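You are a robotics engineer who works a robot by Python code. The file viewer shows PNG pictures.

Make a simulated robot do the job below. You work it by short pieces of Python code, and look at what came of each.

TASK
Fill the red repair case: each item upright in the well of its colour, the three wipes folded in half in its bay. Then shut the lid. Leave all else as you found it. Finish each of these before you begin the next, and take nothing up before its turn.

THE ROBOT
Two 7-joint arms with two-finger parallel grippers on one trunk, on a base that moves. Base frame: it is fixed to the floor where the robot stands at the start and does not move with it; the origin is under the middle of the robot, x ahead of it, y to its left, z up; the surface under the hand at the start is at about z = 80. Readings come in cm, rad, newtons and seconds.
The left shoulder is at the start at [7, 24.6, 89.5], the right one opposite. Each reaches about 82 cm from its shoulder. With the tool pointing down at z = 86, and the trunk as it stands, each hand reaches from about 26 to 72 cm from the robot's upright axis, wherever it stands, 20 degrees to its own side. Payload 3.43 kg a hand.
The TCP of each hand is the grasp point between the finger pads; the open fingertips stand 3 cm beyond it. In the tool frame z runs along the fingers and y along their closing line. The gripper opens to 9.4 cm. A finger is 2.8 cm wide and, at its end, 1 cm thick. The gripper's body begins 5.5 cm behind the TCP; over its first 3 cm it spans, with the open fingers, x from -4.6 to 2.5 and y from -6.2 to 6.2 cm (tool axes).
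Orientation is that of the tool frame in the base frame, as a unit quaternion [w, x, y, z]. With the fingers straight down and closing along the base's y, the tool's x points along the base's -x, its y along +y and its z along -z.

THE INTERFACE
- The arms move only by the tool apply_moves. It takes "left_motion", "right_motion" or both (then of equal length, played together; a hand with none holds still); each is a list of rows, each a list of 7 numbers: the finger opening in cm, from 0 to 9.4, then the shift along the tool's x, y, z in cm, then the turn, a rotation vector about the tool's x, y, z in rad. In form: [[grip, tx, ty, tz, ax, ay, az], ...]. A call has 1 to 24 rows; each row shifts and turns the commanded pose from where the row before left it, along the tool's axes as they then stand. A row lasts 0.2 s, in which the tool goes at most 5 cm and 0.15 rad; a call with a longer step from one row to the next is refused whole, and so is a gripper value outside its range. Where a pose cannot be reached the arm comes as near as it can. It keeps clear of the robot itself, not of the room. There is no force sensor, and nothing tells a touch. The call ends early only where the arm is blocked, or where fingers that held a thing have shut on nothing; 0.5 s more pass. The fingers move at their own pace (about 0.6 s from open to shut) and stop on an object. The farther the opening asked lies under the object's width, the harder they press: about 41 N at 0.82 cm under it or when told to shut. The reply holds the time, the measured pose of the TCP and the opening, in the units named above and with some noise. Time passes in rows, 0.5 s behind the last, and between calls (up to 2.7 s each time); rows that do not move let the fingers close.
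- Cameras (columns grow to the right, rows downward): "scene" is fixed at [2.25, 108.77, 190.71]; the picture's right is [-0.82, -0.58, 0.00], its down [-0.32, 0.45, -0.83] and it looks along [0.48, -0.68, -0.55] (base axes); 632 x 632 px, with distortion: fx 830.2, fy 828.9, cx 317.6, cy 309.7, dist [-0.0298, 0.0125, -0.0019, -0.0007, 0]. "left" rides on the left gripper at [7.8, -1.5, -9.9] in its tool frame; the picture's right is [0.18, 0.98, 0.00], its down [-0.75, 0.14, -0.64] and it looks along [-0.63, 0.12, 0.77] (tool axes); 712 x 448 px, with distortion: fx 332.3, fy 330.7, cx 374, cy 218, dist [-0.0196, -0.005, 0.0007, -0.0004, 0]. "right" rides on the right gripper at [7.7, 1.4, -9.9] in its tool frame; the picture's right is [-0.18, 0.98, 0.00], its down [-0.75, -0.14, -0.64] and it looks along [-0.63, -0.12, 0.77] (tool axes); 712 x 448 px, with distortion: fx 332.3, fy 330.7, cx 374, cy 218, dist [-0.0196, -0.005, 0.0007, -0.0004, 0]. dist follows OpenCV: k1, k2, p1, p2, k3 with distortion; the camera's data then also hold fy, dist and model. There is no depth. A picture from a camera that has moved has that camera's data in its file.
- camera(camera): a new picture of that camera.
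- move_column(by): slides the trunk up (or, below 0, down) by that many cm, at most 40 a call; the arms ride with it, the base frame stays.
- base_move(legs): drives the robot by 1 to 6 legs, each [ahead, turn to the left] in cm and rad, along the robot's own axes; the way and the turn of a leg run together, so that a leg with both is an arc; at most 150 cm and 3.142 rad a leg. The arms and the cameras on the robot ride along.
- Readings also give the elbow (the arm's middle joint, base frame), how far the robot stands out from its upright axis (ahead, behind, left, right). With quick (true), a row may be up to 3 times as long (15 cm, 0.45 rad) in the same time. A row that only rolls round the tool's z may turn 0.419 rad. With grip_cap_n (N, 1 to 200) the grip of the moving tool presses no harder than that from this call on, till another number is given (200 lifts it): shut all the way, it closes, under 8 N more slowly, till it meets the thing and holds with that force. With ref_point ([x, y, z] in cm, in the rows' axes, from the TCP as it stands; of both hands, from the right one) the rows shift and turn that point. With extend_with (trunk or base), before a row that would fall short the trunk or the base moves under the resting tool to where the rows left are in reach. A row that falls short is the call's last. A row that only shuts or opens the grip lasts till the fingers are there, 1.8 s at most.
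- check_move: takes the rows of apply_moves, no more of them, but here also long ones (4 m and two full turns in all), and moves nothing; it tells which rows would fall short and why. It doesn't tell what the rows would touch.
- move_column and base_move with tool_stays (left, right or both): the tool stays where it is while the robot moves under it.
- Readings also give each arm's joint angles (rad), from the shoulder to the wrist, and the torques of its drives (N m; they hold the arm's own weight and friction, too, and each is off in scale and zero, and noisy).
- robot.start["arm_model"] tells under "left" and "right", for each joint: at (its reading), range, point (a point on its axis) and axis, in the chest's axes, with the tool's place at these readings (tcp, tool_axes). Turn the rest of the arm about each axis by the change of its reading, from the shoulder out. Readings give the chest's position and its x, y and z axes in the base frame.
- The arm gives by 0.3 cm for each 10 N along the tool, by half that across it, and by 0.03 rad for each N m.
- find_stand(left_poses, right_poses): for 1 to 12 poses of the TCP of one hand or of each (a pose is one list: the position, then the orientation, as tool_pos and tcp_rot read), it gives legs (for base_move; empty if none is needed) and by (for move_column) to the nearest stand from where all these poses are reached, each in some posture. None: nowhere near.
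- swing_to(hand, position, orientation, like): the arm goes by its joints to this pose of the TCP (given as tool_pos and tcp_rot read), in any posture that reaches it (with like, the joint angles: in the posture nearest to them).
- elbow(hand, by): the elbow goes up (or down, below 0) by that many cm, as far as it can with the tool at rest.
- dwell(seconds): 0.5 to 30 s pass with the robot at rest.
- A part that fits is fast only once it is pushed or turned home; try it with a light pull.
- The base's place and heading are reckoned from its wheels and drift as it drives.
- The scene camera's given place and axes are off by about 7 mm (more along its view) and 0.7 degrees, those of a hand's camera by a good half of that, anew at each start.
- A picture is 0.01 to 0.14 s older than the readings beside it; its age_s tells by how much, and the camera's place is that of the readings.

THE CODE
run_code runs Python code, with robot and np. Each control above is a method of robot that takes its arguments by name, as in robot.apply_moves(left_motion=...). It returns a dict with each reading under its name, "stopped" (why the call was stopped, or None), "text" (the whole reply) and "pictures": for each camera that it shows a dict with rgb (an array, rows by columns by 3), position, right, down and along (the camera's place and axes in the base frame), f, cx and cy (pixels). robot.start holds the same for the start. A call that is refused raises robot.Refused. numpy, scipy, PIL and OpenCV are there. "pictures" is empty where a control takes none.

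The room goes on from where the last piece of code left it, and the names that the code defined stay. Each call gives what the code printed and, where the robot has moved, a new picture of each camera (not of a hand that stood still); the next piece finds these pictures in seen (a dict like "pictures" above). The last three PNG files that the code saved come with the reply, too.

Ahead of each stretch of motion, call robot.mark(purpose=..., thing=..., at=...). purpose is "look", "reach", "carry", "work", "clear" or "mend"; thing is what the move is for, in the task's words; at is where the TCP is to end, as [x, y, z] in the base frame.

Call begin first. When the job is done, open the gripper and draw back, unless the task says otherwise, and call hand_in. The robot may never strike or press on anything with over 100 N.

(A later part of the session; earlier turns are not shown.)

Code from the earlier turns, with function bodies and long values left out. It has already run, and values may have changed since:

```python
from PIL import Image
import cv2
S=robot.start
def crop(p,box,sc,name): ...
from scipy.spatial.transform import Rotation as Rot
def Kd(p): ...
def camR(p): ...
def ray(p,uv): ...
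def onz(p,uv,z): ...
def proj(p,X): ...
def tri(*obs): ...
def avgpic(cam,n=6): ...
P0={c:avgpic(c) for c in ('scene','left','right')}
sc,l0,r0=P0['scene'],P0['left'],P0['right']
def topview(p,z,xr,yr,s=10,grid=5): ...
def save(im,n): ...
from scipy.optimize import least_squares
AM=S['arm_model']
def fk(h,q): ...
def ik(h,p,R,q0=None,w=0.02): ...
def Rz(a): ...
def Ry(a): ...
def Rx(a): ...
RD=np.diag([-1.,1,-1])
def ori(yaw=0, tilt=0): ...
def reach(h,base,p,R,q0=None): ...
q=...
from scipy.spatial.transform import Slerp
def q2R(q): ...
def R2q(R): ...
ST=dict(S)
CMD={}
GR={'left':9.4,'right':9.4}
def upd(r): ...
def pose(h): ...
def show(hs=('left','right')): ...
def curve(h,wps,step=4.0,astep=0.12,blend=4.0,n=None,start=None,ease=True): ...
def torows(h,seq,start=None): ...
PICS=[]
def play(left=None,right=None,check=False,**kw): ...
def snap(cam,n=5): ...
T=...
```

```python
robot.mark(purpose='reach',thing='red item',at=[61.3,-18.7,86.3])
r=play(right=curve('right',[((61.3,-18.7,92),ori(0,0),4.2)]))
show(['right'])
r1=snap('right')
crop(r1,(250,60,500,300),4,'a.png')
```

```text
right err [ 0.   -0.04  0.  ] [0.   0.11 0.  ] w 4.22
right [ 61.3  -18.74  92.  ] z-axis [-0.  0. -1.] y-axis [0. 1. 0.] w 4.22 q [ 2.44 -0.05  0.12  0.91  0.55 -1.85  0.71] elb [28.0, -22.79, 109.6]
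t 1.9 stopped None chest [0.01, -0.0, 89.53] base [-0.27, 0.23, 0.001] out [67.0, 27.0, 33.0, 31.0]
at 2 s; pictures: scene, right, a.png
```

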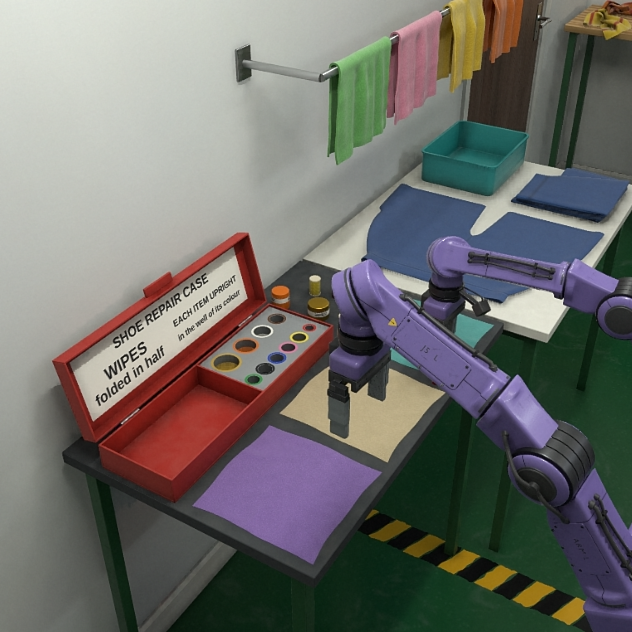

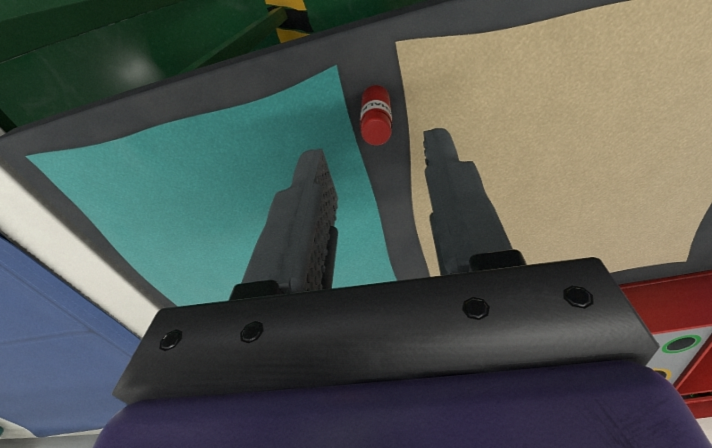

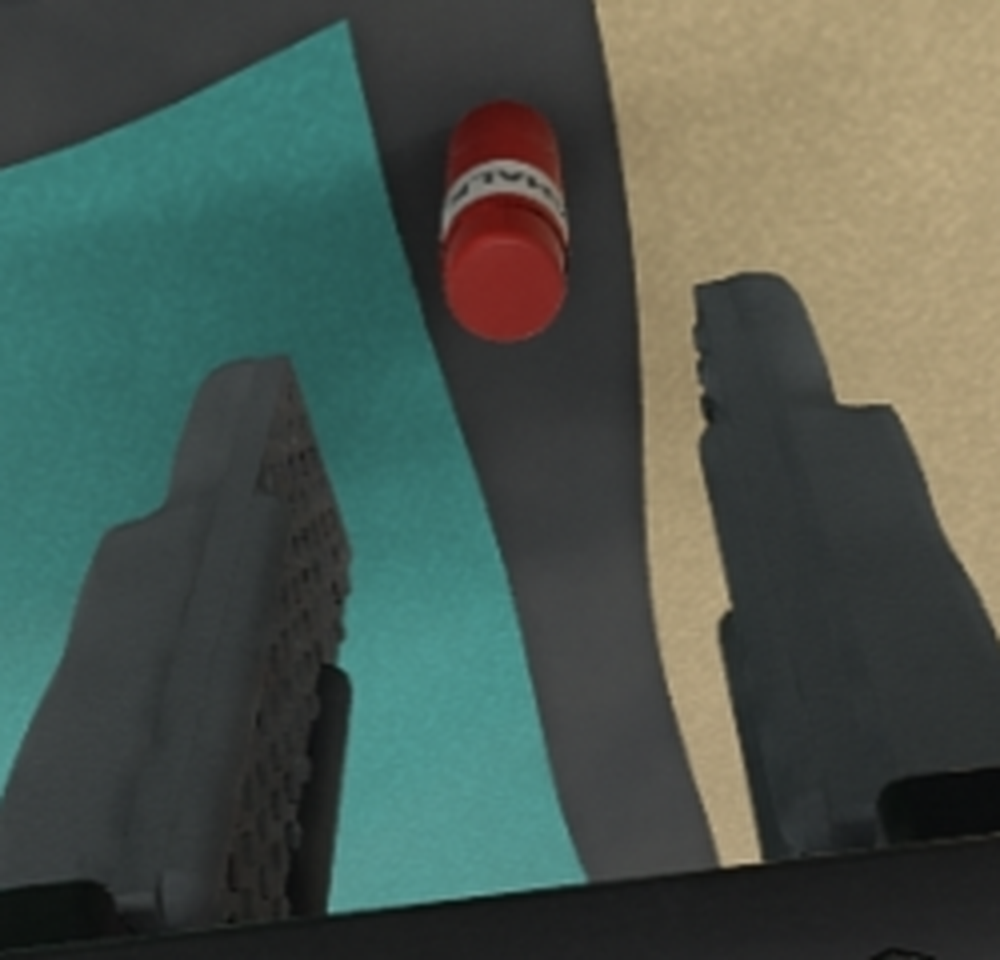

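```python
def t2w(p,X): P,R=p['tool']; return P+np.array(X)@R.T
for p,w,obs in((r0,9.41,[(265.75,158.75),(287,205.5),(486.5,121),(485.25,177.5)]),(r1,4.22,[(322,148.75),(338,198),(423.75,131.5)])):
    for X,o in zip([(1.4,-w/2,3),(-1.4,-w/2,3),(1.4,w/2,3),(-1.4,w/2,3)],obs):
        print(X,proj(p,t2w(p,X)),np.array(o)-0.5)
def subcorner(p,uv,win=4):
    g=cv2.cvtColor(p['rgb'],cv2.COLOR_RGB2GRAY).astype(np.float32)
    c=cv2.cornerSubPix(g,np.array([[uv]],np.float32),(win,win),(-1,-1),(3,50,0.001)); return c[0,0].astype(float)
for n,a,b in[('teal nl',(374.7,70),(336.5,64.5)),('beige nr',(408,57.5),(396,41)),('teal nr',(180,123),(25,156)),('beige fl',(599,200),(687,262))]:
    a2=subcorner(r0,a);b2=subcorner(r1,b); print(n,a2,b2,tri((r0,a2),(r1,b2)),onz(r0,a2,80),onz(r1,b2,80))
print(tri((r0,(397.7,105.4)),(r1,(250+504/4-.5,60+286/4-.5))))
print(onz(r1,(250+505/4-.5,60+100/4-.5),80),[onz(r1,(250+504/4-.5,60+286/4-.5),z) for z in(84.5,85,85.5)])
print(np.linalg.norm(onz(r1,(250+444/4-.5,60+286/4-.5),85)-onz(r1,(250+565/4-.5,60+286/4-.5),85)))
```

```text
(1.4, -4.705, 3) [264.14 159.08] [265.25 158.25]
(-1.4, -4.705, 3) [286.37 208.1 ] [286.5 205. ]
(1.4, 4.705, 3) [483.12 121.91] [486.  120.5]
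(-1.4, 4.705, 3) [481.85 178.73] [484.75 177.  ]
(1.4, -2.11, 3) [321.15 148.99] [321.5  148.25]
(-1.4, -2.11, 3) [337.63 200.06] [337.5 197.5]
(1.4, 2.11, 3) [419.38 132.3 ] [423.25 131.  ]
teal nl [374.12  69.42] [336.05  64.14] (array([ 58.9 , -20.81,  79.46]), [0.05, 0.05]) [ 58.7  -20.76  80.  ] [ 58.83 -20.75  80.  ]
beige nr [407.18  57.28] [394.83  41.47] (array([ 58.6 , -16.93,  78.16]), [0.03, 0.03]) [ 58.11 -16.99  80.  ] [ 58.22 -16.98  80.  ]
teal nr [179.4  123.31] [ 24.77 155.71] (array([ 60.48, -45.68,  80.  ]), [0.05, 0.05]) [ 60.43 -45.67  80.  ] [ 60.54 -45.7   80.  ]
beige fl [598.43 199.  ] [685.52 261.04] (array([82.29,  8.21, 80.18]), [0.03, 0.03]) [82.43  8.34 80.  ] [82.55  8.41 80.  ]
(array([ 61.23, -18.74,  85.21]), [0.03, 0.03])
[ 60.5  -18.56  80.  ] [array([ 61.59, -18.78,  84.5 ]), array([ 61.36, -18.74,  85.  ]), array([ 61.12, -18.7 ,  85.5 ])]
1.6394917500402564
at 2 s; pictures: none, as the robot has not moved
```

```python
seq=curve('right',[((61.3,-18.8,86.3),ori(0,0),4.2)],step=3)
seq+=[(seq[-1][0],seq[-1][1],0.0)]
r=play(right=seq,grip_cap_n=15)
r2=snap('right')
print(ST['right_gripper_width'],ST['t'])
crop(r2,(250,60,500,300),4,'a.png')
```

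```text
right err [ 0.04 -0.01 -0.04] [-0.11  0.11  0.  ] w 1.7
1.7 5.2
at 5 s; pictures: scene, right, a.png
```

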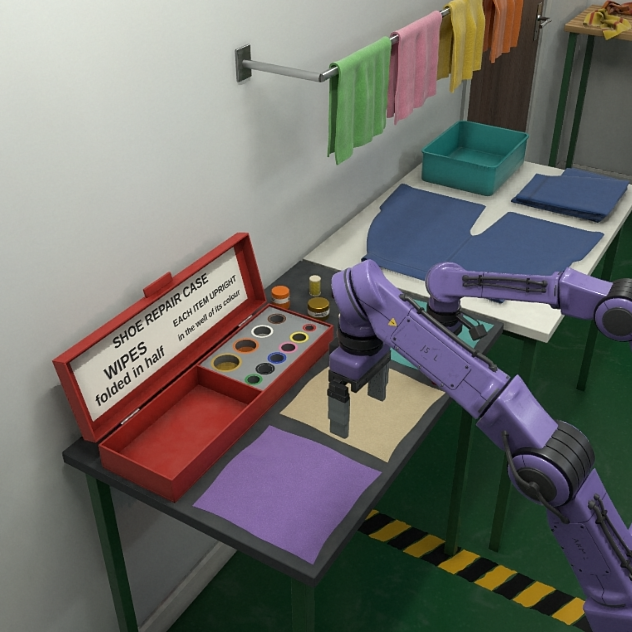

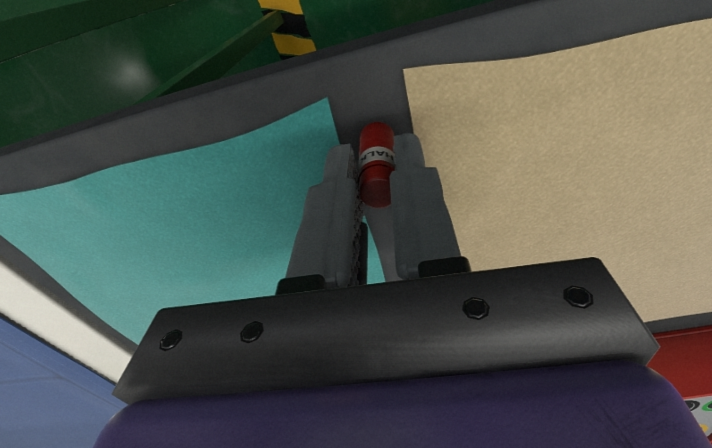

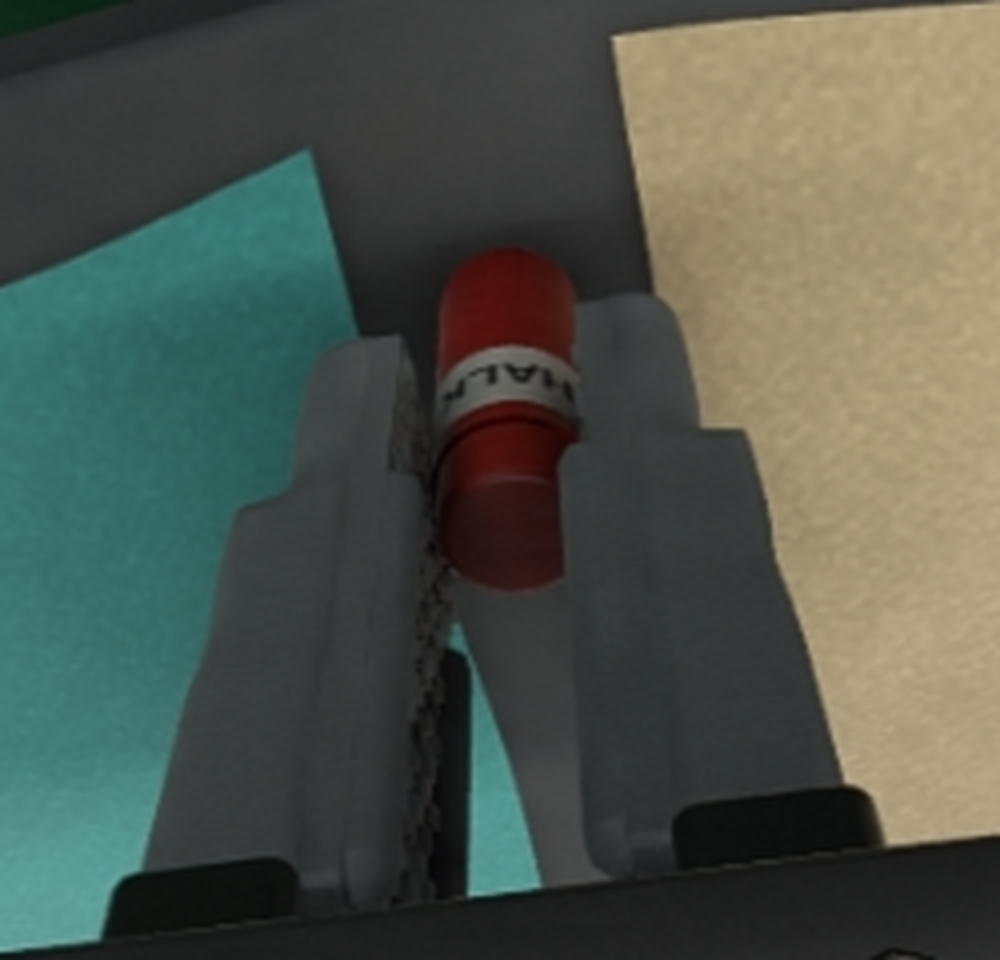

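```python
robot.mark(purpose='carry',thing='red item',at=[91.7,-15,88.5])
r=robot.move_column(by=13); upd(r); show()
r=robot.base_move(legs=[[27,0.07]]); upd(r); show()
r3=snap('right'); l3=snap('left'); s3=snap('scene')
crop(r3,(0,0,712,300),2,'a.png'); crop(l3,(0,0,712,300),2,'b.png'); crop(s3,(300,232,632,632),3,'c.png')
```

```text
left [ 52.74  26.68 123.53] z-axis [ 0.  0. -1.] y-axis [0. 1. 0.] w 9.41 q [ 2.66  0.07  0.08  0.69  0.95 -2.6   1.06] elb [23.1, 26.3, 126.8]
right [ 61.35 -18.79  99.22] z-axis [-0. -0. -1.] y-axis [-0.  1. -0.] w 1.7 q [ 2.42 -0.06  0.1   1.06  0.46 -1.63  0.61] elb [28.3, -22.6, 122.3]
t 7.5 stopped None chest [0.04, 0.0, 102.55] base [-0.27, 0.23, 0.001] out [67.0, 27.0, 33.0, 31.0]
left [ 78.69  31.22 123.51] z-axis [-0. -0. -1.] y-axis [-0.07  1.    0.  ] w 9.41 q [ 2.66  0.07  0.08  0.69  0.96 -2.6   1.06] elb [49.0, 28.8, 126.8]
right [ 90.36 -13.56  99.21] z-axis [ 0. -0. -1.] y-axis [-0.07  1.   -0.  ] w 1.7 q [ 2.43 -0.06  0.1   1.07  0.46 -1.62  0.6 ] elb [57.4, -19.7, 122.5]
t 9.8 stopped None chest [27.96, 0.96, 102.55] base [27.71, 0.8, 0.069] out [67.0, 27.0, 33.0, 31.0]
at 10 s; pictures: scene, right, left, a.png, b.png, c.png
```

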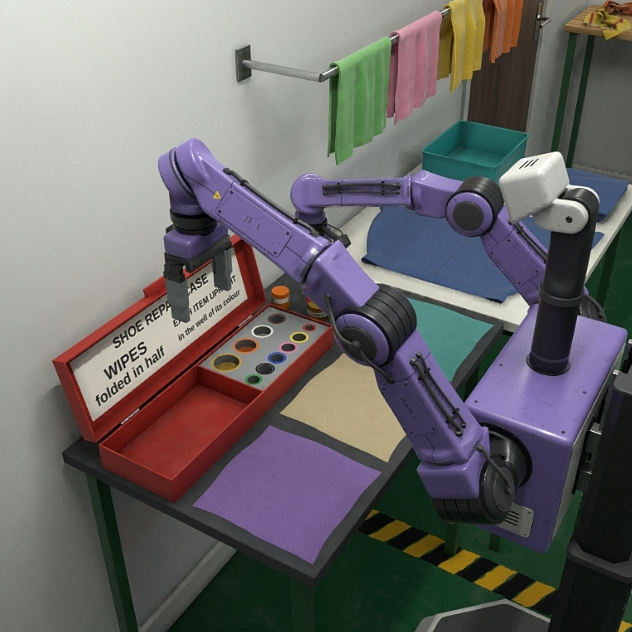

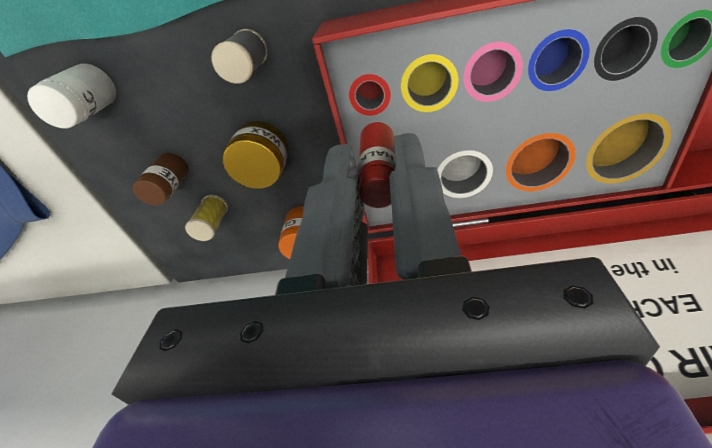

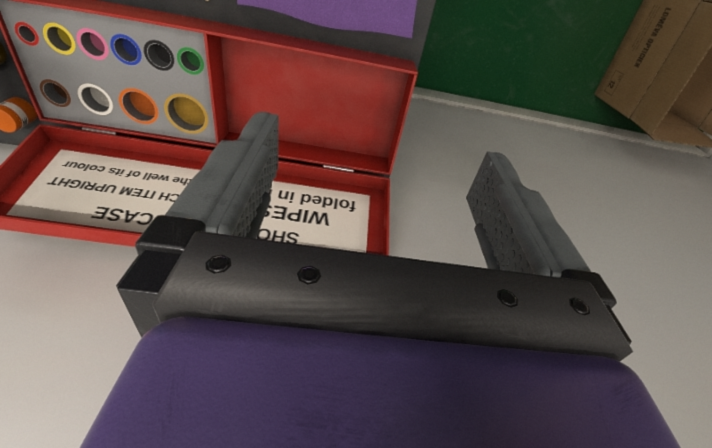

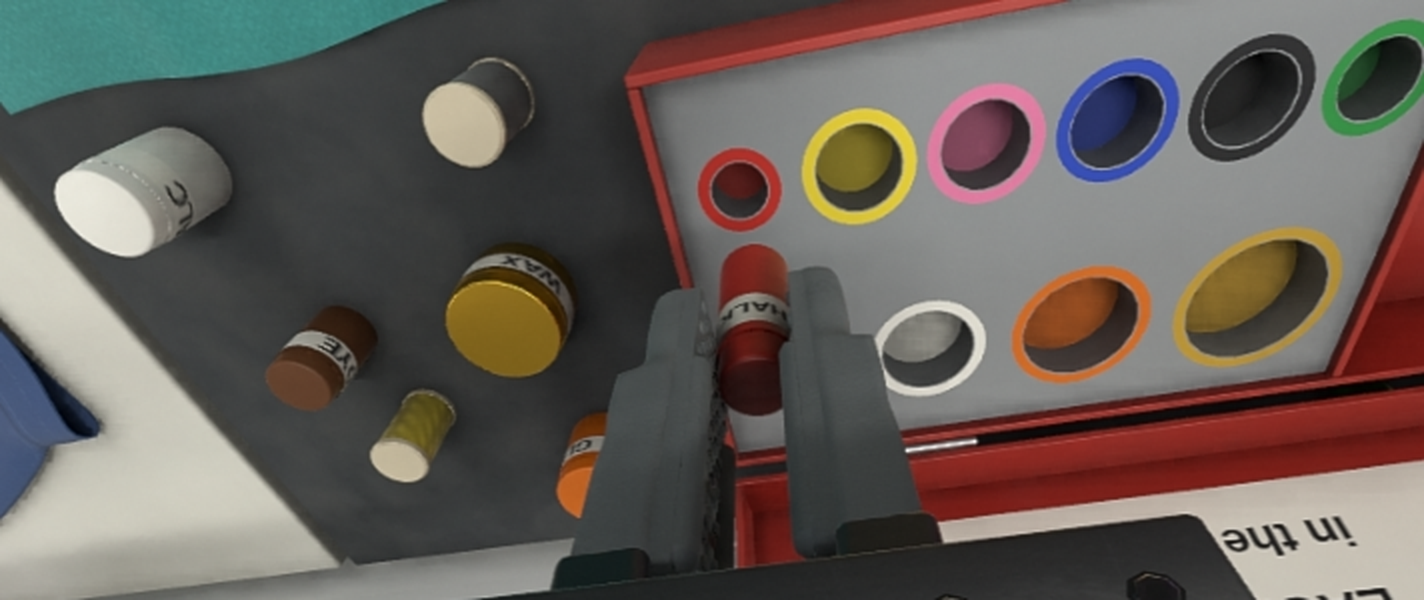

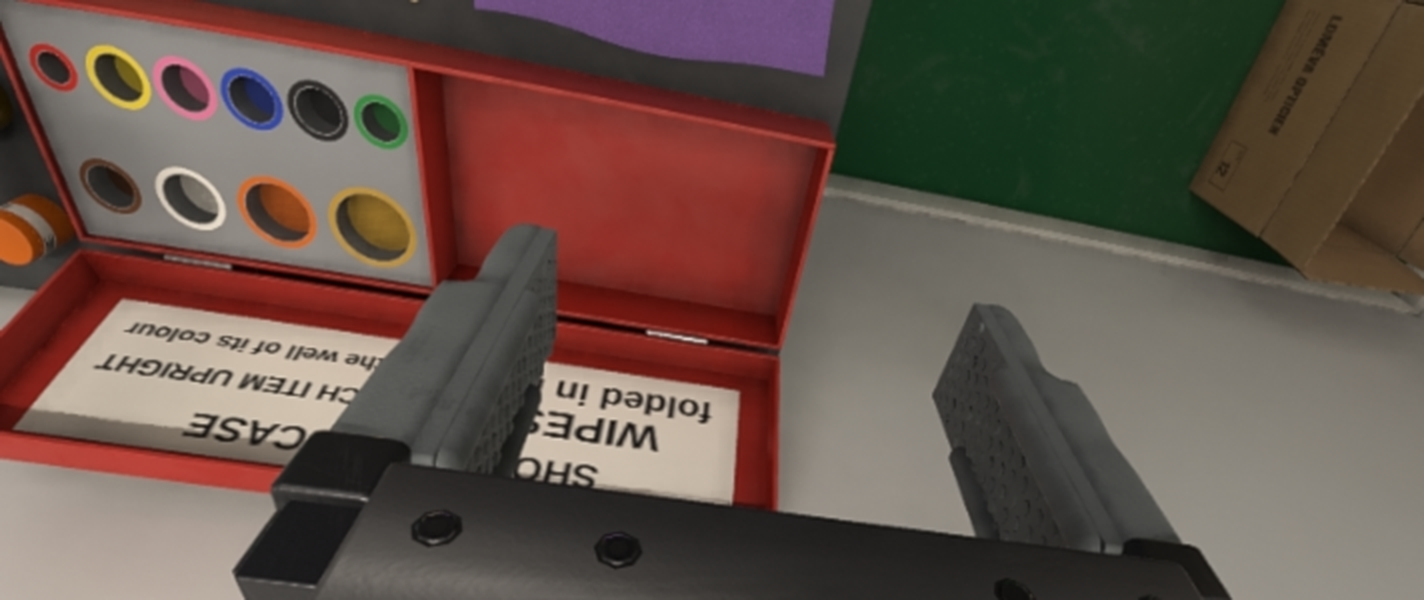

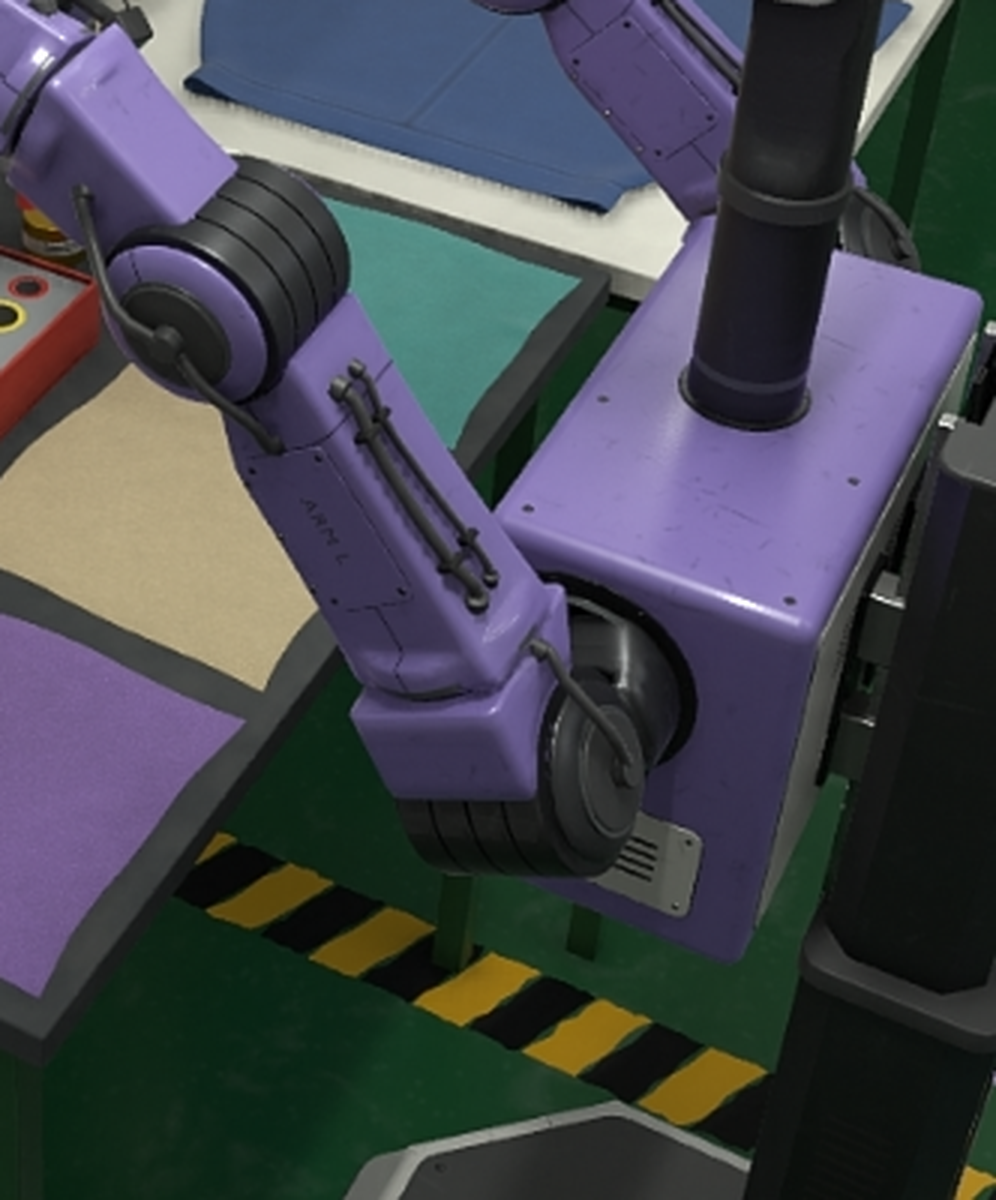

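```python
from scipy.ndimage import map_coordinates, gaussian_filter1d
def samp(p,Pw):
    uv=proj(p,Pw.reshape(-1,3)); im=p['rgb'].astype(float)
    out=np.stack([map_coordinates(im[...,c],[uv[:,1],uv[:,0]],order=1,mode='constant',cval=np.nan) for c in range(3)],-1)
    return out.reshape(Pw.shape[:-1]+(3,))
def circ(p,c,r,z,win=0.25,ang=(0,360),it=3,fixr=False,ret=False):
    c=np.array(c[:2],float)
    th=np.radians(np.linspace(ang[0],ang[1],72,endpoint=False))
    for k in range(it):
        rr=r+np.linspace(-win,win,41)
        Pw=np.stack([c[0]+np.outer(np.cos(th),rr),c[1]+np.outer(np.sin(th),rr),np.full((len(th),41),z)],-1)
        v=samp(p,Pw); ok=~np.isnan(v).any((1,2)); v=np.nan_to_num(v)
        g=np.linalg.norm(gaussian_filter1d(v,2.0,axis=1,order=1,mode='nearest'),axis=2)
        j=g.argmax(1); ok&=(j>1)&(j<39)
        E=Pw[np.arange(len(th)),j,:2][ok]
        if len(E)<8: return None
        f=(lambda x:np.linalg.norm(E-x[:2],axis=1)-r) if fixr else (lambda x:np.linalg.norm(E-x[:2],axis=1)-x[2])
        s=least_squares(f,[c[0],c[1],r],loss='cauchy',f_scale=0.03)
        c=s.x[:2]; r=r if fixr else s.x[2]; win=max(win*0.7,0.12)
    o=np.array([c[0],c[1],r,np.median(abs(s.fun)),(abs(s.fun)<0.06).sum()])
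    return (o,E) if ret else o
WP={'red':((369.5,94.5),(26.5,33.5),1.5),'yellow':((429.5,83),(59,38),2.1),'pink':((493.5,72),(92,43.5),2.1),'blue':((559,60),(126,49),2.1),'black':((626,48.5),(159,54.5),2.1),'white':((464,174),(95,99),2.45),'orange':((541,162),(138.5,106),2.8),'gold':((629,148.5),(186,113),3.2)}
for k,(a,b,rr) in WP.items():
    X,e=tri((r3,a),(l3,b))
    print(k,X,e,circ(r3,onz(r3,a,84.7),rr,84.7,0.3),circ(l3,onz(l3,b,84.7),rr,84.7,0.3))
save(topview(r3,84.7,(84,112),(-46,12),22),'a.png')
save(topview(l3,85.5,(80,112),(-22,44),20),'b.png')
```

```text
red [ 91.02 -14.07  84.43] [0.13, 0.13] [ 91.11 -14.07   1.52   0.01  72.  ] [ 90.76 -13.84   1.48   0.02  58.  ]
yellow [90.64 -9.69 84.5 ] [0.15, 0.15] [90.82 -9.73  2.04  0.01 72.  ] [90.49 -9.56  2.01  0.01 64.  ]
pink [90.31 -5.23 84.66] [0.16, 0.16] [90.52 -5.29  2.04  0.01 72.  ] [90.18 -5.17  2.02  0.02 60.  ]
blue [90.   -0.79 84.62] [0.15, 0.15] [90.21 -0.85  2.03  0.01 72.  ] [89.89 -0.8   1.98  0.02 63.  ]
black [89.67  3.59 84.68] [0.15, 0.15] [89.91  3.58  2.03  0.01 72.  ] [89.6   3.56  1.98  0.02 68.  ]
white [98.61 -6.83 84.67] [0.18, 0.18] [98.9  -6.87  2.44  0.01 62.  ] [98.44 -6.74  2.41  0.02 58.  ]
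orange [98.12 -0.48 84.74] [0.14, 0.14] [98.46 -0.52  2.82  0.01 72.  ] [98.02 -0.49  2.8   0.03 61.  ]
gold [97.55  6.48 84.78] [0.17, 0.17] [97.97  6.53  3.22  0.01 72.  ] [97.56  6.46  3.2   0.03 58.  ]
at 10 s; pictures: a.png, b.png
```

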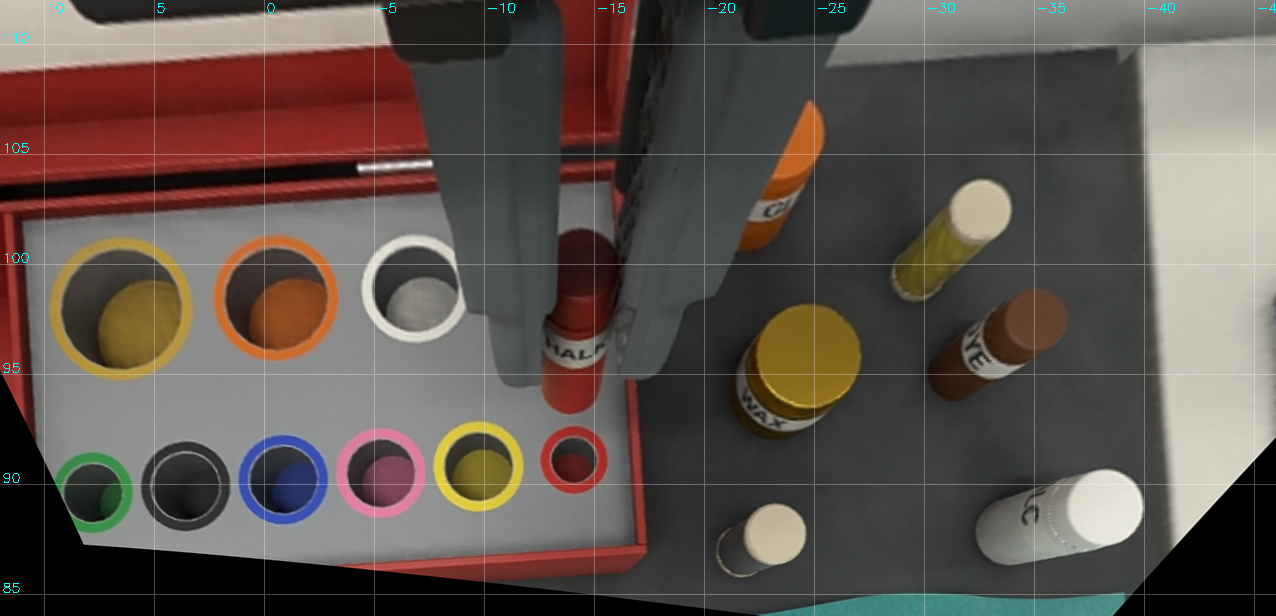

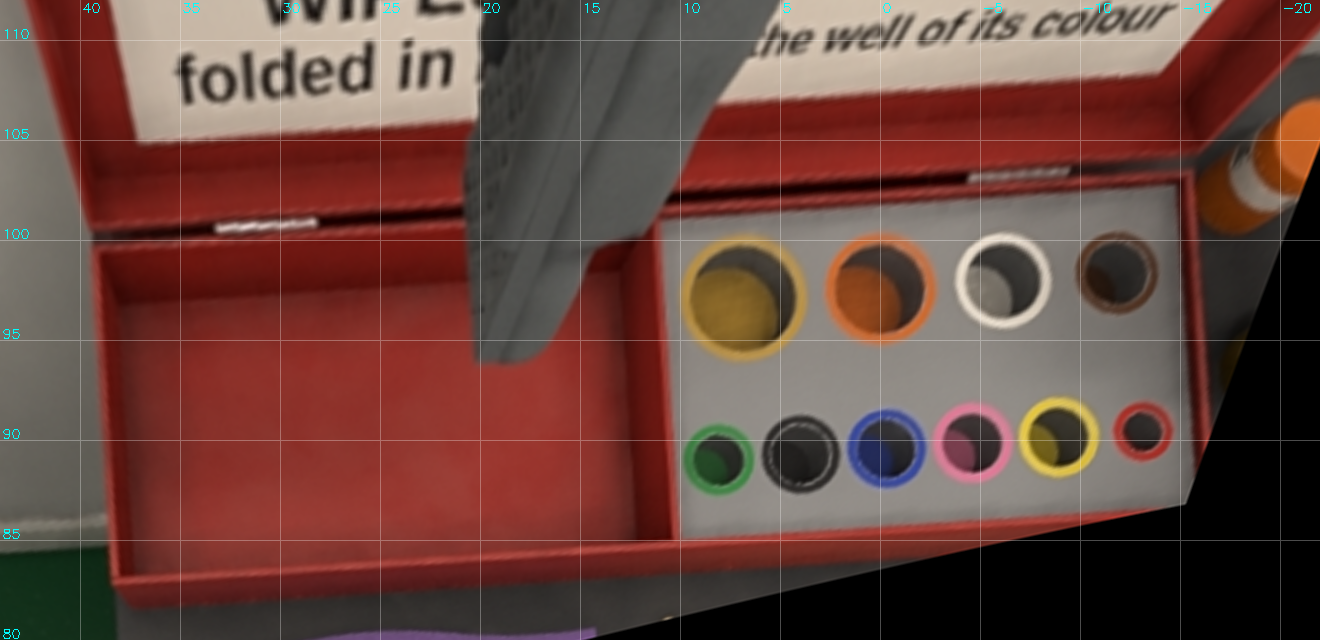

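```python
robot.mark(purpose='carry',thing='red item',at=[91.1,-14.1,89])
r=play(right=curve('right',[((91.1,-14.1,92.6),ori(4,0),0.0)],step=3.5))
r4=snap('right',8)
show(['right'])
for z in (84.4,84.6,84.8,85.0):
    print(z,'yellow',circ(r3,(90.8,-9.7),2.04,z),circ(r4,(90.8,-9.7),2.04,z),'pink',circ(r3,(90.5,-5.3),2.04,z),circ(r4,(90.5,-5.3),2.04,z,0.4))
save(topview(r4,84.7,(87,96),(-19,-7),80,1),'a.png')
crop(r4,(300,60,460,220),6,'b.png')
```

```text
right err [-0.11  0.   -0.01] [-0.11 -0.12 -0.1 ] w 1.7
right [ 90.99 -14.1   92.59] z-axis [ 0. -0. -1.] y-axis [-0.07  1.   -0.  ] w 1.7 q [ 2.35 -0.06  0.08  1.13  0.4  -1.43  0.51] elb [59.1, -19.6, 120.7]
t 11.1 stopped None chest [27.86, 0.95, 102.56] base [27.72, 0.8, 0.069] out [68.0, 27.0, 33.0, 31.0]
84.4 yellow [90.92 -9.7   2.06  0.01 72.  ] [91.01 -9.63  2.08  0.01 72.  ] pink [90.62 -5.2   2.06  0.01 72.  ] [90.7  -5.1   2.08  0.   72.  ]
84.6 yellow [90.85 -9.72  2.05  0.01 72.  ] [90.92 -9.67  2.06  0.01 72.  ] pink [90.55 -5.26  2.05  0.01 72.  ] [90.61 -5.19  2.06  0.01 72.  ]
84.8 yellow [90.78 -9.74  2.03  0.01 72.  ] [90.83 -9.71  2.03  0.01 72.  ] pink [90.49 -5.32  2.03  0.01 72.  ] [90.53 -5.28  2.03  0.   72.  ]
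85.0 yellow [90.72 -9.77  2.01  0.01 72.  ] [90.75 -9.75  2.01  0.01 72.  ] pink [90.42 -5.38  2.01  0.01 72.  ] [90.45 -5.37  2.01  0.   72.  ]
at 11 s; pictures: scene, right, a.png, b.png
```

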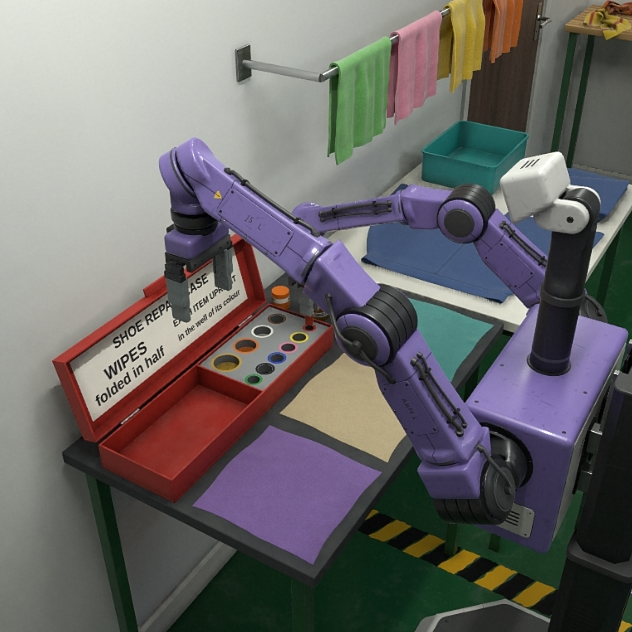

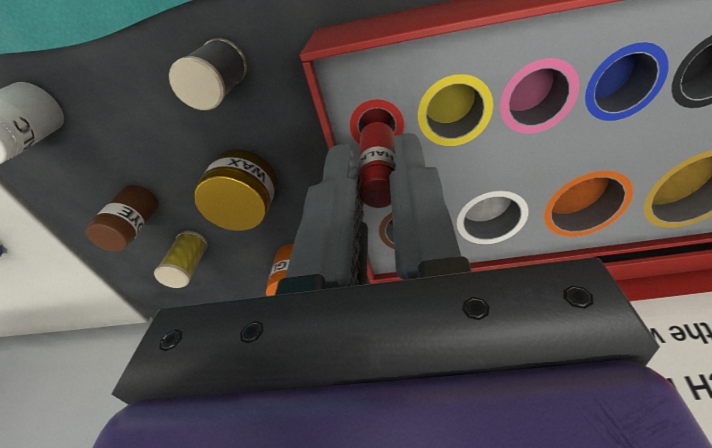

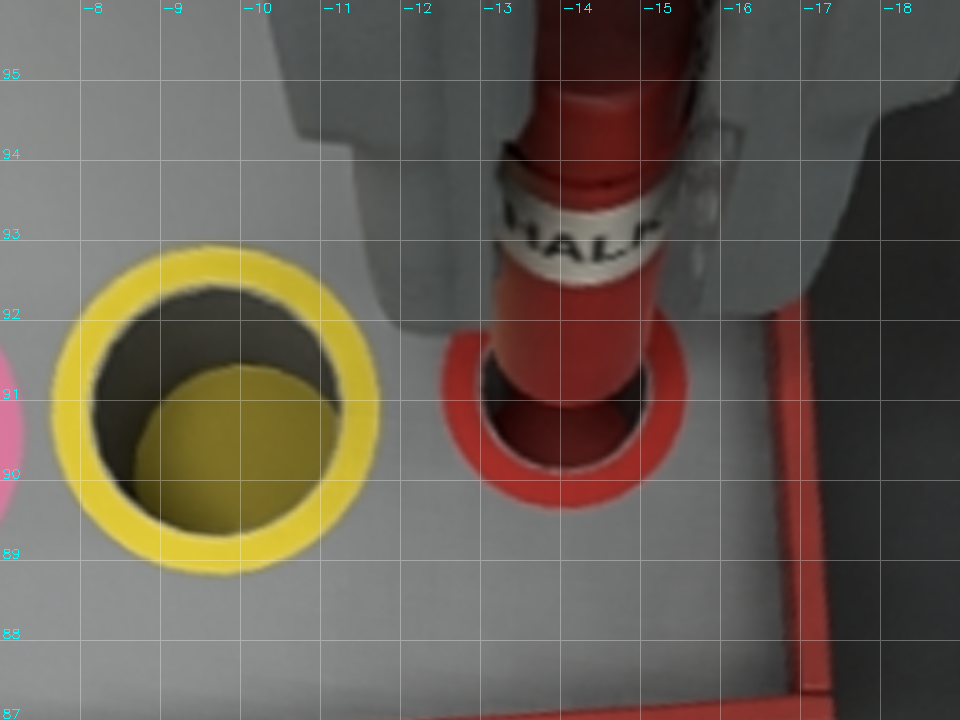

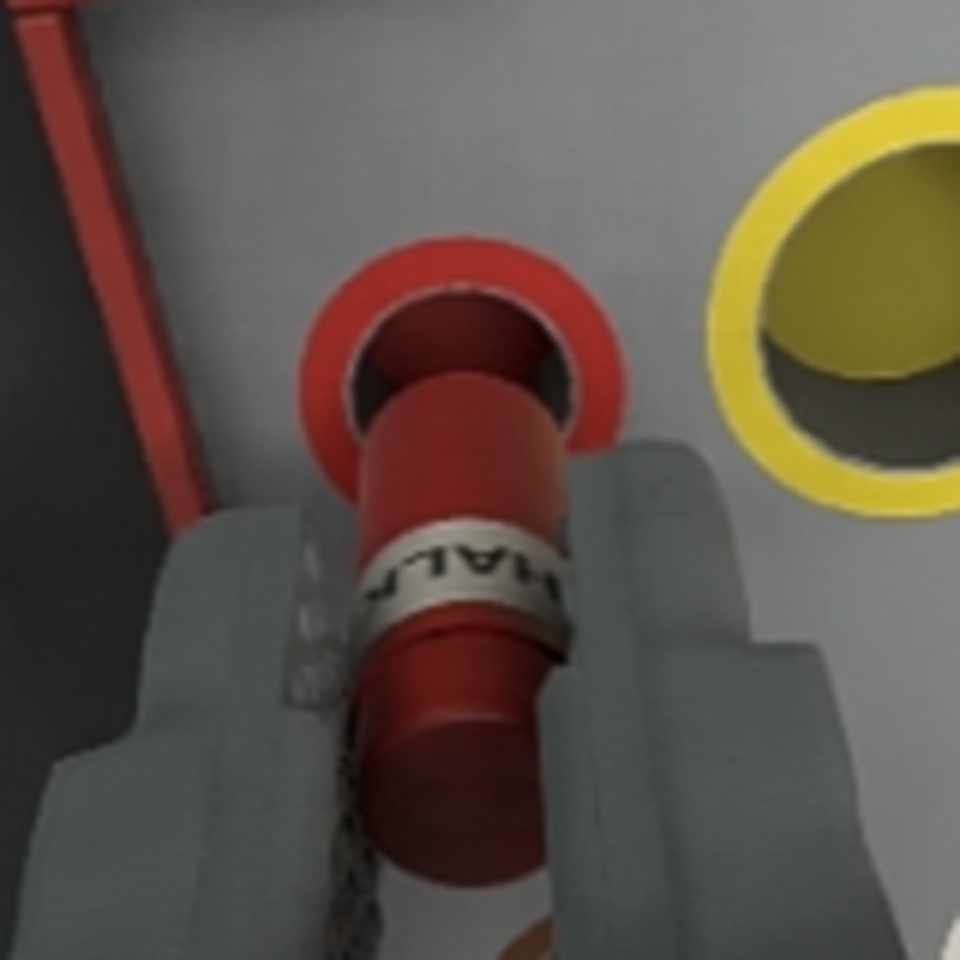

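```python
ZW=84.8
print('well',circ(r4,(91.1,-14.05),1.52,ZW,0.2,ang=(80,280)),circ(r3,(91.1,-14.05),1.52,ZW,0.2),'inner',circ(r4,(91.1,-14.05),1.03,ZW,0.12,ang=(100,260)))
print('foot (air)',circ(r3,(90.4,-13.55),0.9,99.21-6.26,0.2,ang=(95,265)),r3['tool'][0])
print('foot',circ(r4,(91.0,-14.05),0.9,92.59-6.26,0.2,ang=(95,265)),r4['tool'][0])
print('foot (table)',circ(r2,(61.35,-18.75),0.9,80,0.2,ang=(95,265)),r2['tool'][0], circ(r1,(61.35,-18.75),0.9,80,0.2,ang=(95,265)))
print('top',circ(r1,(61.3,-18.75),0.82,85.2,0.15), circ(r4,(91.0,-14.05),0.82,92.59-1.06,0.2,ang=(-100,30)))
for z in(82.4,82.6,82.8,83): print(z,circ(r4,(90.83,-9.71),1.55,z,0.25,ang=(-50,80)))
```

```text
well [ 91.13 -14.04   1.52   0.01  72.  ] [ 91.08 -14.07   1.51   0.01  72.  ] inner [ 91.13 -14.04   1.02   0.01  72.  ]
foot (air) [ 90.46 -13.49   0.88   0.01  72.  ] [ 90.36 -13.56  99.21]
foot [ 91.13 -14.03   0.92   0.01  67.  ] [ 90.99 -14.1   92.59]
foot (table) [ 61.47 -18.74   0.91   0.01  72.  ] [ 61.34 -18.81  86.26] [ 61.42 -18.75   0.91   0.01  72.  ]
top [ 61.31 -18.71   0.8    0.02  57.  ] [ 90.78 -13.97   0.91   0.01  65.  ]
82.4 [90.95 -9.65  1.57  0.01 72.  ]
82.6 [90.87 -9.68  1.55  0.01 72.  ]
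82.8 [90.8  -9.72  1.54  0.01 72.  ]
83 [90.72 -9.76  1.52  0.   72.  ]
at 11 s; pictures: none, as the robot has not moved
```

```python
for z in (15,20,25,30,35):
    print(z,[ (Rz(-4)@(onz(s3,uv,z)-[27.86,0.95,0])).round(1) for uv in((505,599.7),(433,617),(421.7,622),(550,617))])
print('leg FL',[onz(sc,uv,z).round(1) for uv,z in (((292,600),70),((314,600),70),((292,630),60),((314,630),60))], 'corner',onz(sc,(314.5,580),80))
print('leg FR foot',onz(sc,(452,555),0),'BL',onz(sc,(92,478),77))
for nm,a,b in(('black',(232.3,61.8),(195,84)),('wax',(252.5,163.7),(229.5,202.5)),('brown',(150,190),(107.5,235)),('yel',(200,230),(172,276))):
    print(nm,tri((r3,a),(r4,b)))
p,R=pose('right')
r=play(right=curve('right',[((p[0],p[1],89.1),R,0.0)],step=1.5))
r5=snap('right',3); crop(r5,(300,60,460,220),5,'a.png')
```

```text
15 [array([ 10.5, -28.8,  15. ]), array([ 23.9, -14.8,  15. ]), array([ 25.7, -12. ,  15. ]), array([ -0.9, -29.6,  15. ])]
20 [array([  9.7, -24.8,  20. ]), array([ 22.7, -11.2,  20. ]), array([24.4, -8.6, 20. ]), array([ -1.4, -25.7,  20. ])]
25 [array([  8.9, -20.9,  25. ]), array([21.5, -7.7, 25. ]), array([23.2, -5.1, 25. ]), array([ -1.9, -21.7,  25. ])]
30 [array([  8., -17.,  30.]), array([20.3, -4.2, 30. ]), array([21.9, -1.7, 30. ]), array([ -2.4, -17.8,  30. ])]
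35 [array([  7.2, -13.1,  35. ]), array([19.1, -0.7, 35. ]), array([20.7,  1.8, 35. ]), array([ -2.9, -13.8,  35. ])]
leg FL [array([58.5, 36.7, 70. ]), array([55.4, 34.5, 70. ]), array([59.3, 35.9, 60. ]), array([56.1, 33.6, 60. ])] corner [53.22 37.45 80.  ]
leg FR foot [ 62.69 -44.09   0.  ] BL [102.9  40.7  77. ]
black (array([ 87.6 , -22.97,  85.11]), [0.01, 0.01])
wax (array([ 96.28, -25.16,  83.58]), [0.04, 0.04])
brown (array([ 97.25, -34.74,  84.72]), [0.05, 0.05])
yel (array([102.91, -32.93,  84.1 ]), [0.01, 0.01])
right err [ 0.02 -0.04  0.34] [ 0.01 -0.23  0.  ] w 1.7
at 12 s; pictures: scene, right, a.png
```

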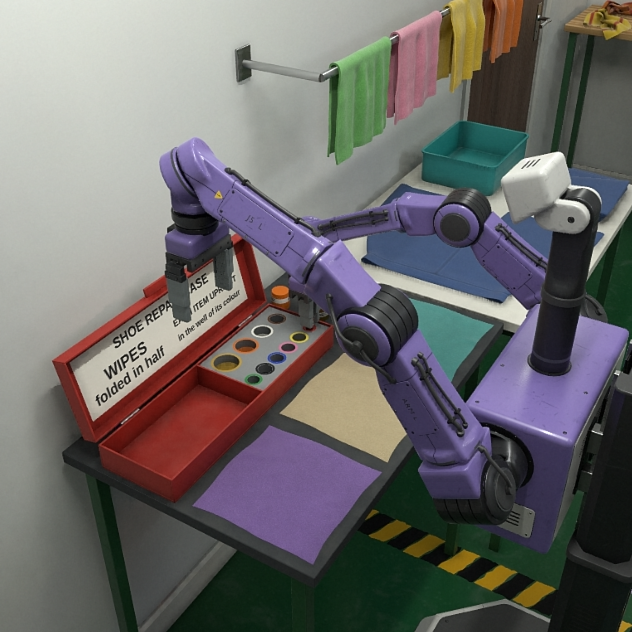

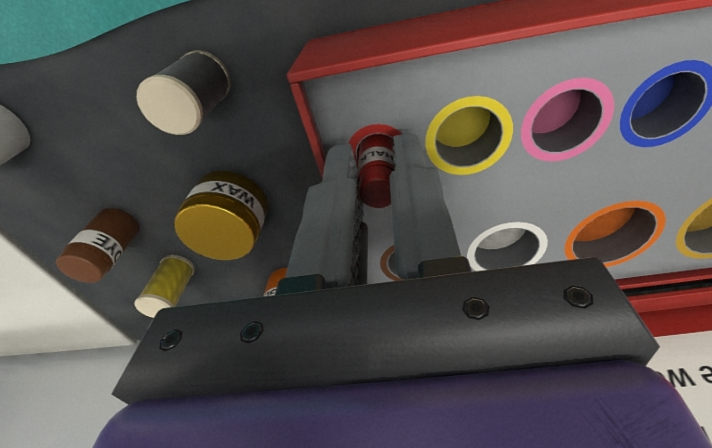

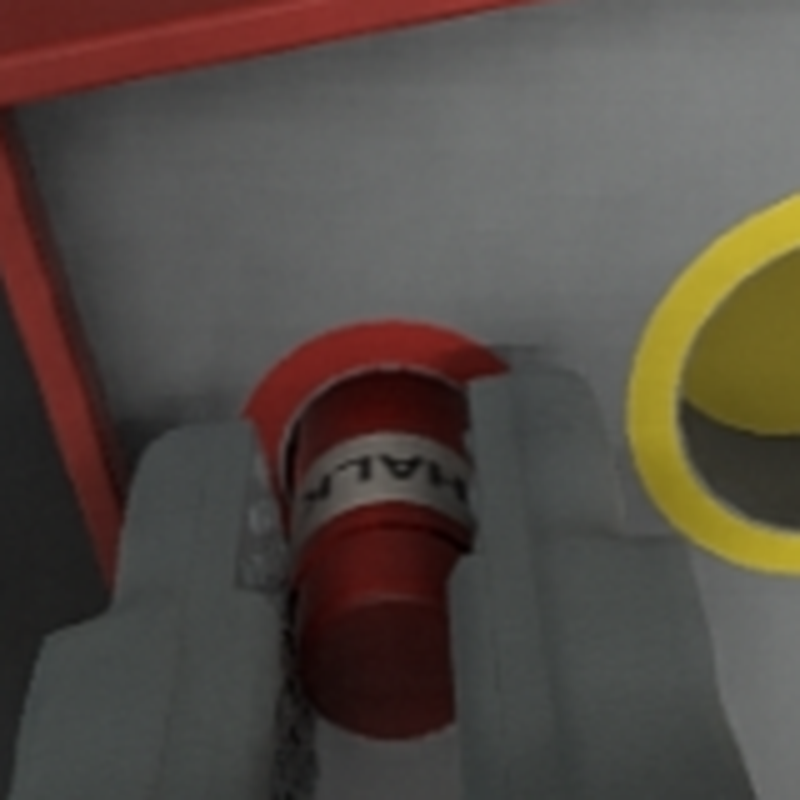

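```python
print(ST['chest position'],ST['chest axes'],ST['right_joint torques'])
print('yellow',circ(r5,(90.8,-9.7),2.04,ZW),'rim corner',tri((r3,(312.5,39)),(r4,(300.5,55)),(r5,(287.5,75.5))))
for z in (84.4,84.7,85.0): print(z,circ(r3,onz(r3,(232.3,61.8),z),1.4,z),circ(r4,onz(r4,(195,84),z),1.4,z),circ(r5,onz(r5,(169,105),z),1.4,z))
robot.mark(purpose='clear',thing='red item',at=[91,-14.1,93.5])
p,R=pose('right')
r=play(right=[(p,R,2.7)])
robot.mark(purpose='reach',thing='black item',at=[87.6,-23,86.3])
seq=curve('right',[((91.0,-14.1,94.0),R,2.7),((87.6,-23.0,93.0),R,4.8),((87.6,-23.0,91),R,4.8)],step=3.5,blend=1.5)
r=play(right=seq)
r6=snap('right'); show(['right'])
for z in (84.4,84.7,85.0): print(z,circ(r6,(87.6,-23),1.4,z,0.4))
crop(r6,(250,30,712,280),2.5,'a.png')
```

```text
[27.77, 0.96, 102.57] [[0.9976, 0.069, 0.0009], [-0.069, 0.9976, -0.0002], [-0.0009, 0.0001, 1.0]] [15.32, -0.02, 0.28, -5.57, -0.03, -0.04, 0.0]
yellow [90.87 -9.69  2.04  0.01 72.  ] rim corner (array([ 86.77, -17.09,  85.83]), [0.03, 0.0, 0.03])
84.4 [ 87.8  -23.34   1.41   0.02  67.  ] [ 87.83 -23.33   1.39   0.01  64.  ] [ 87.85 -23.31   1.39   0.01  68.  ]
84.7 [ 87.73 -23.21   1.39   0.02  67.  ] [ 87.76 -23.16   1.37   0.01  64.  ] [ 87.76 -23.11   1.36   0.01  66.  ]
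85.0 [ 87.67 -23.08   1.37   0.02  67.  ] [ 87.68 -23.     1.34   0.01  63.  ] [ 87.66 -22.9    1.33   0.01  67.  ]
right err [ 0.01  0.   -0.3 ] [0.45 0.24 0.  ] w 2.69
right err [0.08 0.02 0.06] [-0.24  0.22 -0.  ] w 4.78
right [ 87.68 -22.98  91.06] z-axis [ 0.   -0.01 -1.  ] y-axis [-0.07  1.   -0.01] w 4.78 q [ 2.48  0.07 -0.01  1.4   0.28 -1.26  0.33] elb [56.8, -24.0, 123.4]
t 14.7 stopped None chest [27.9, 0.96, 102.56] base [27.72, 0.8, 0.069] out [63.0, 27.0, 33.0, 34.0]
84.4 [ 87.78 -23.4    1.39   0.02  64.  ]
84.7 [ 87.63 -23.37   1.37   0.01  67.  ]
85.0 [ 87.49 -23.35   1.35   0.01  68.  ]
at 15 s; pictures: scene, right, a.png
```

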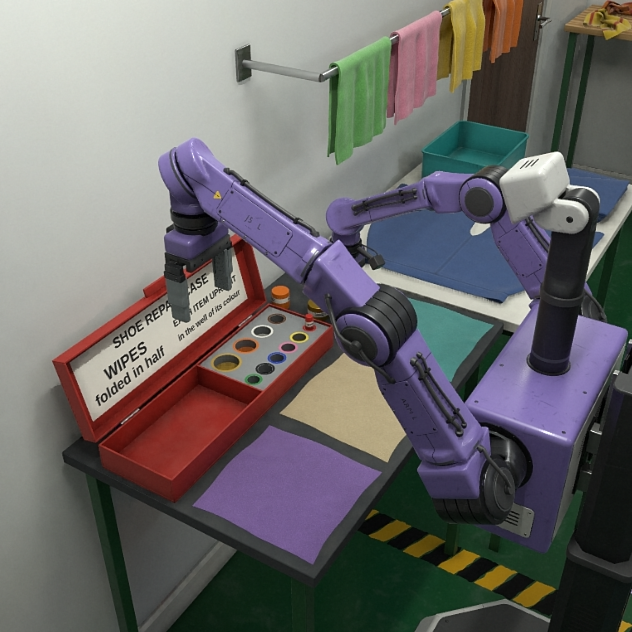

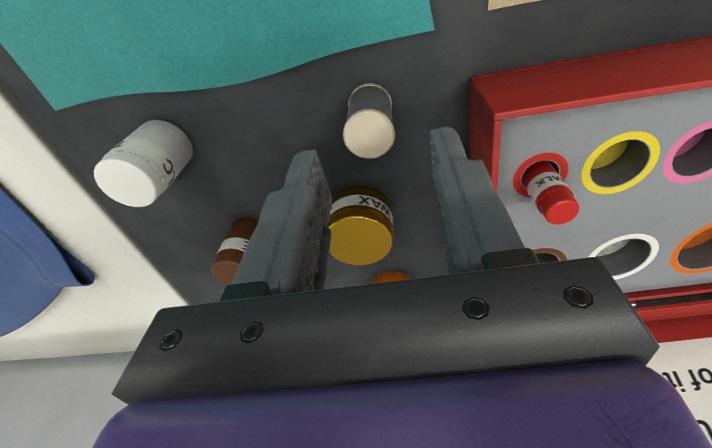

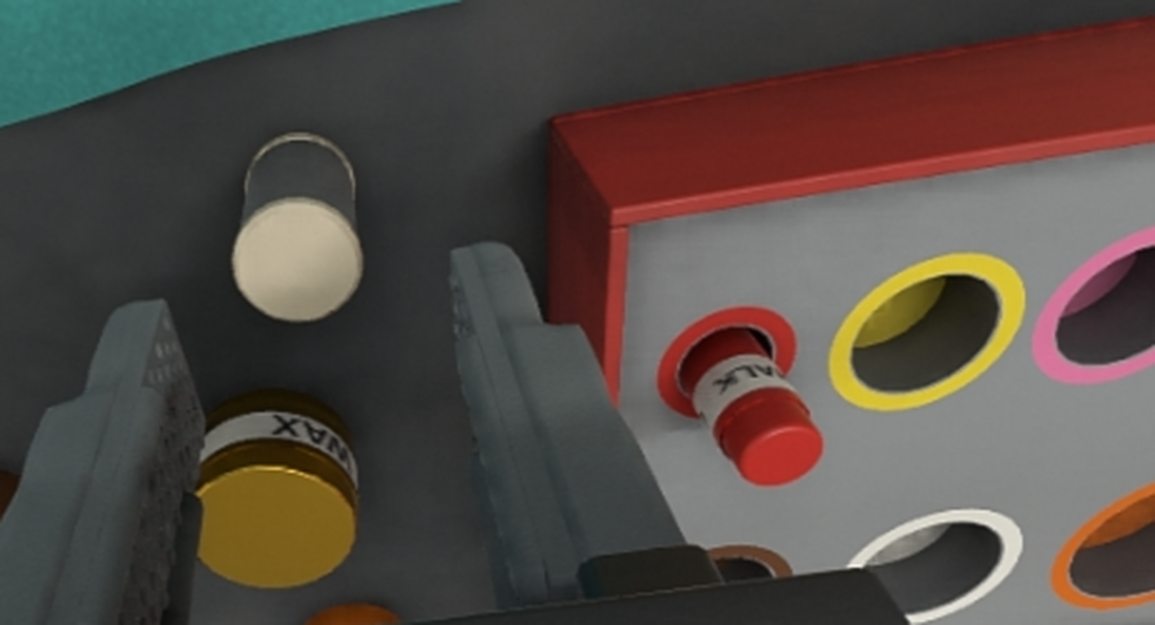

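```python
print([onz(r6,(560.7,211.5),z) for z in (87.8,88.1,88.4)])
print('spool foot',[circ(r6,(87.83,-23.4),1.39,z,0.15,ang=(100,260)) for z in (79.7,80,80.3)])
R=ori(4,0)
seq=curve('right',[((87.75,-23.45,85.7),R,4.8)],step=3)
seq+=[(seq[-1][0],R,0.0)]
r=play(right=seq,grip_cap_n=15)
r7=snap('right',3); crop(r7,(280,60,480,240),4,'a.png')
print(circ(r7,(87.83,-23.4),1.39,80,0.15,ang=(100,260)))
_=play(right=curve('right',[((87.75,-23.45,94.5),R,0),((89.8,3.5,94.5),R,0),((89.8,3.5,92),R,0)]),check=True)
```

```text
[array([ 91.38, -13.99,  87.8 ]), array([ 91.11, -14.17,  88.1 ]), array([ 90.85, -14.36,  88.4 ])]
spool foot [array([ 87.96, -23.44,   1.42,   0.01,  68.  ]), array([ 87.84, -23.42,   1.4 ,   0.01,  67.  ]), array([ 87.96, -23.42,   1.45,   0.01,  63.  ])]
right err [-0.01  0.01  0.01] [-0.1  -0.35 -0.1 ] w 2.7
[ 87.94 -23.39   1.41   0.02  51.  ]
every row is in reach
at 18 s; pictures: scene, right, a.png
```

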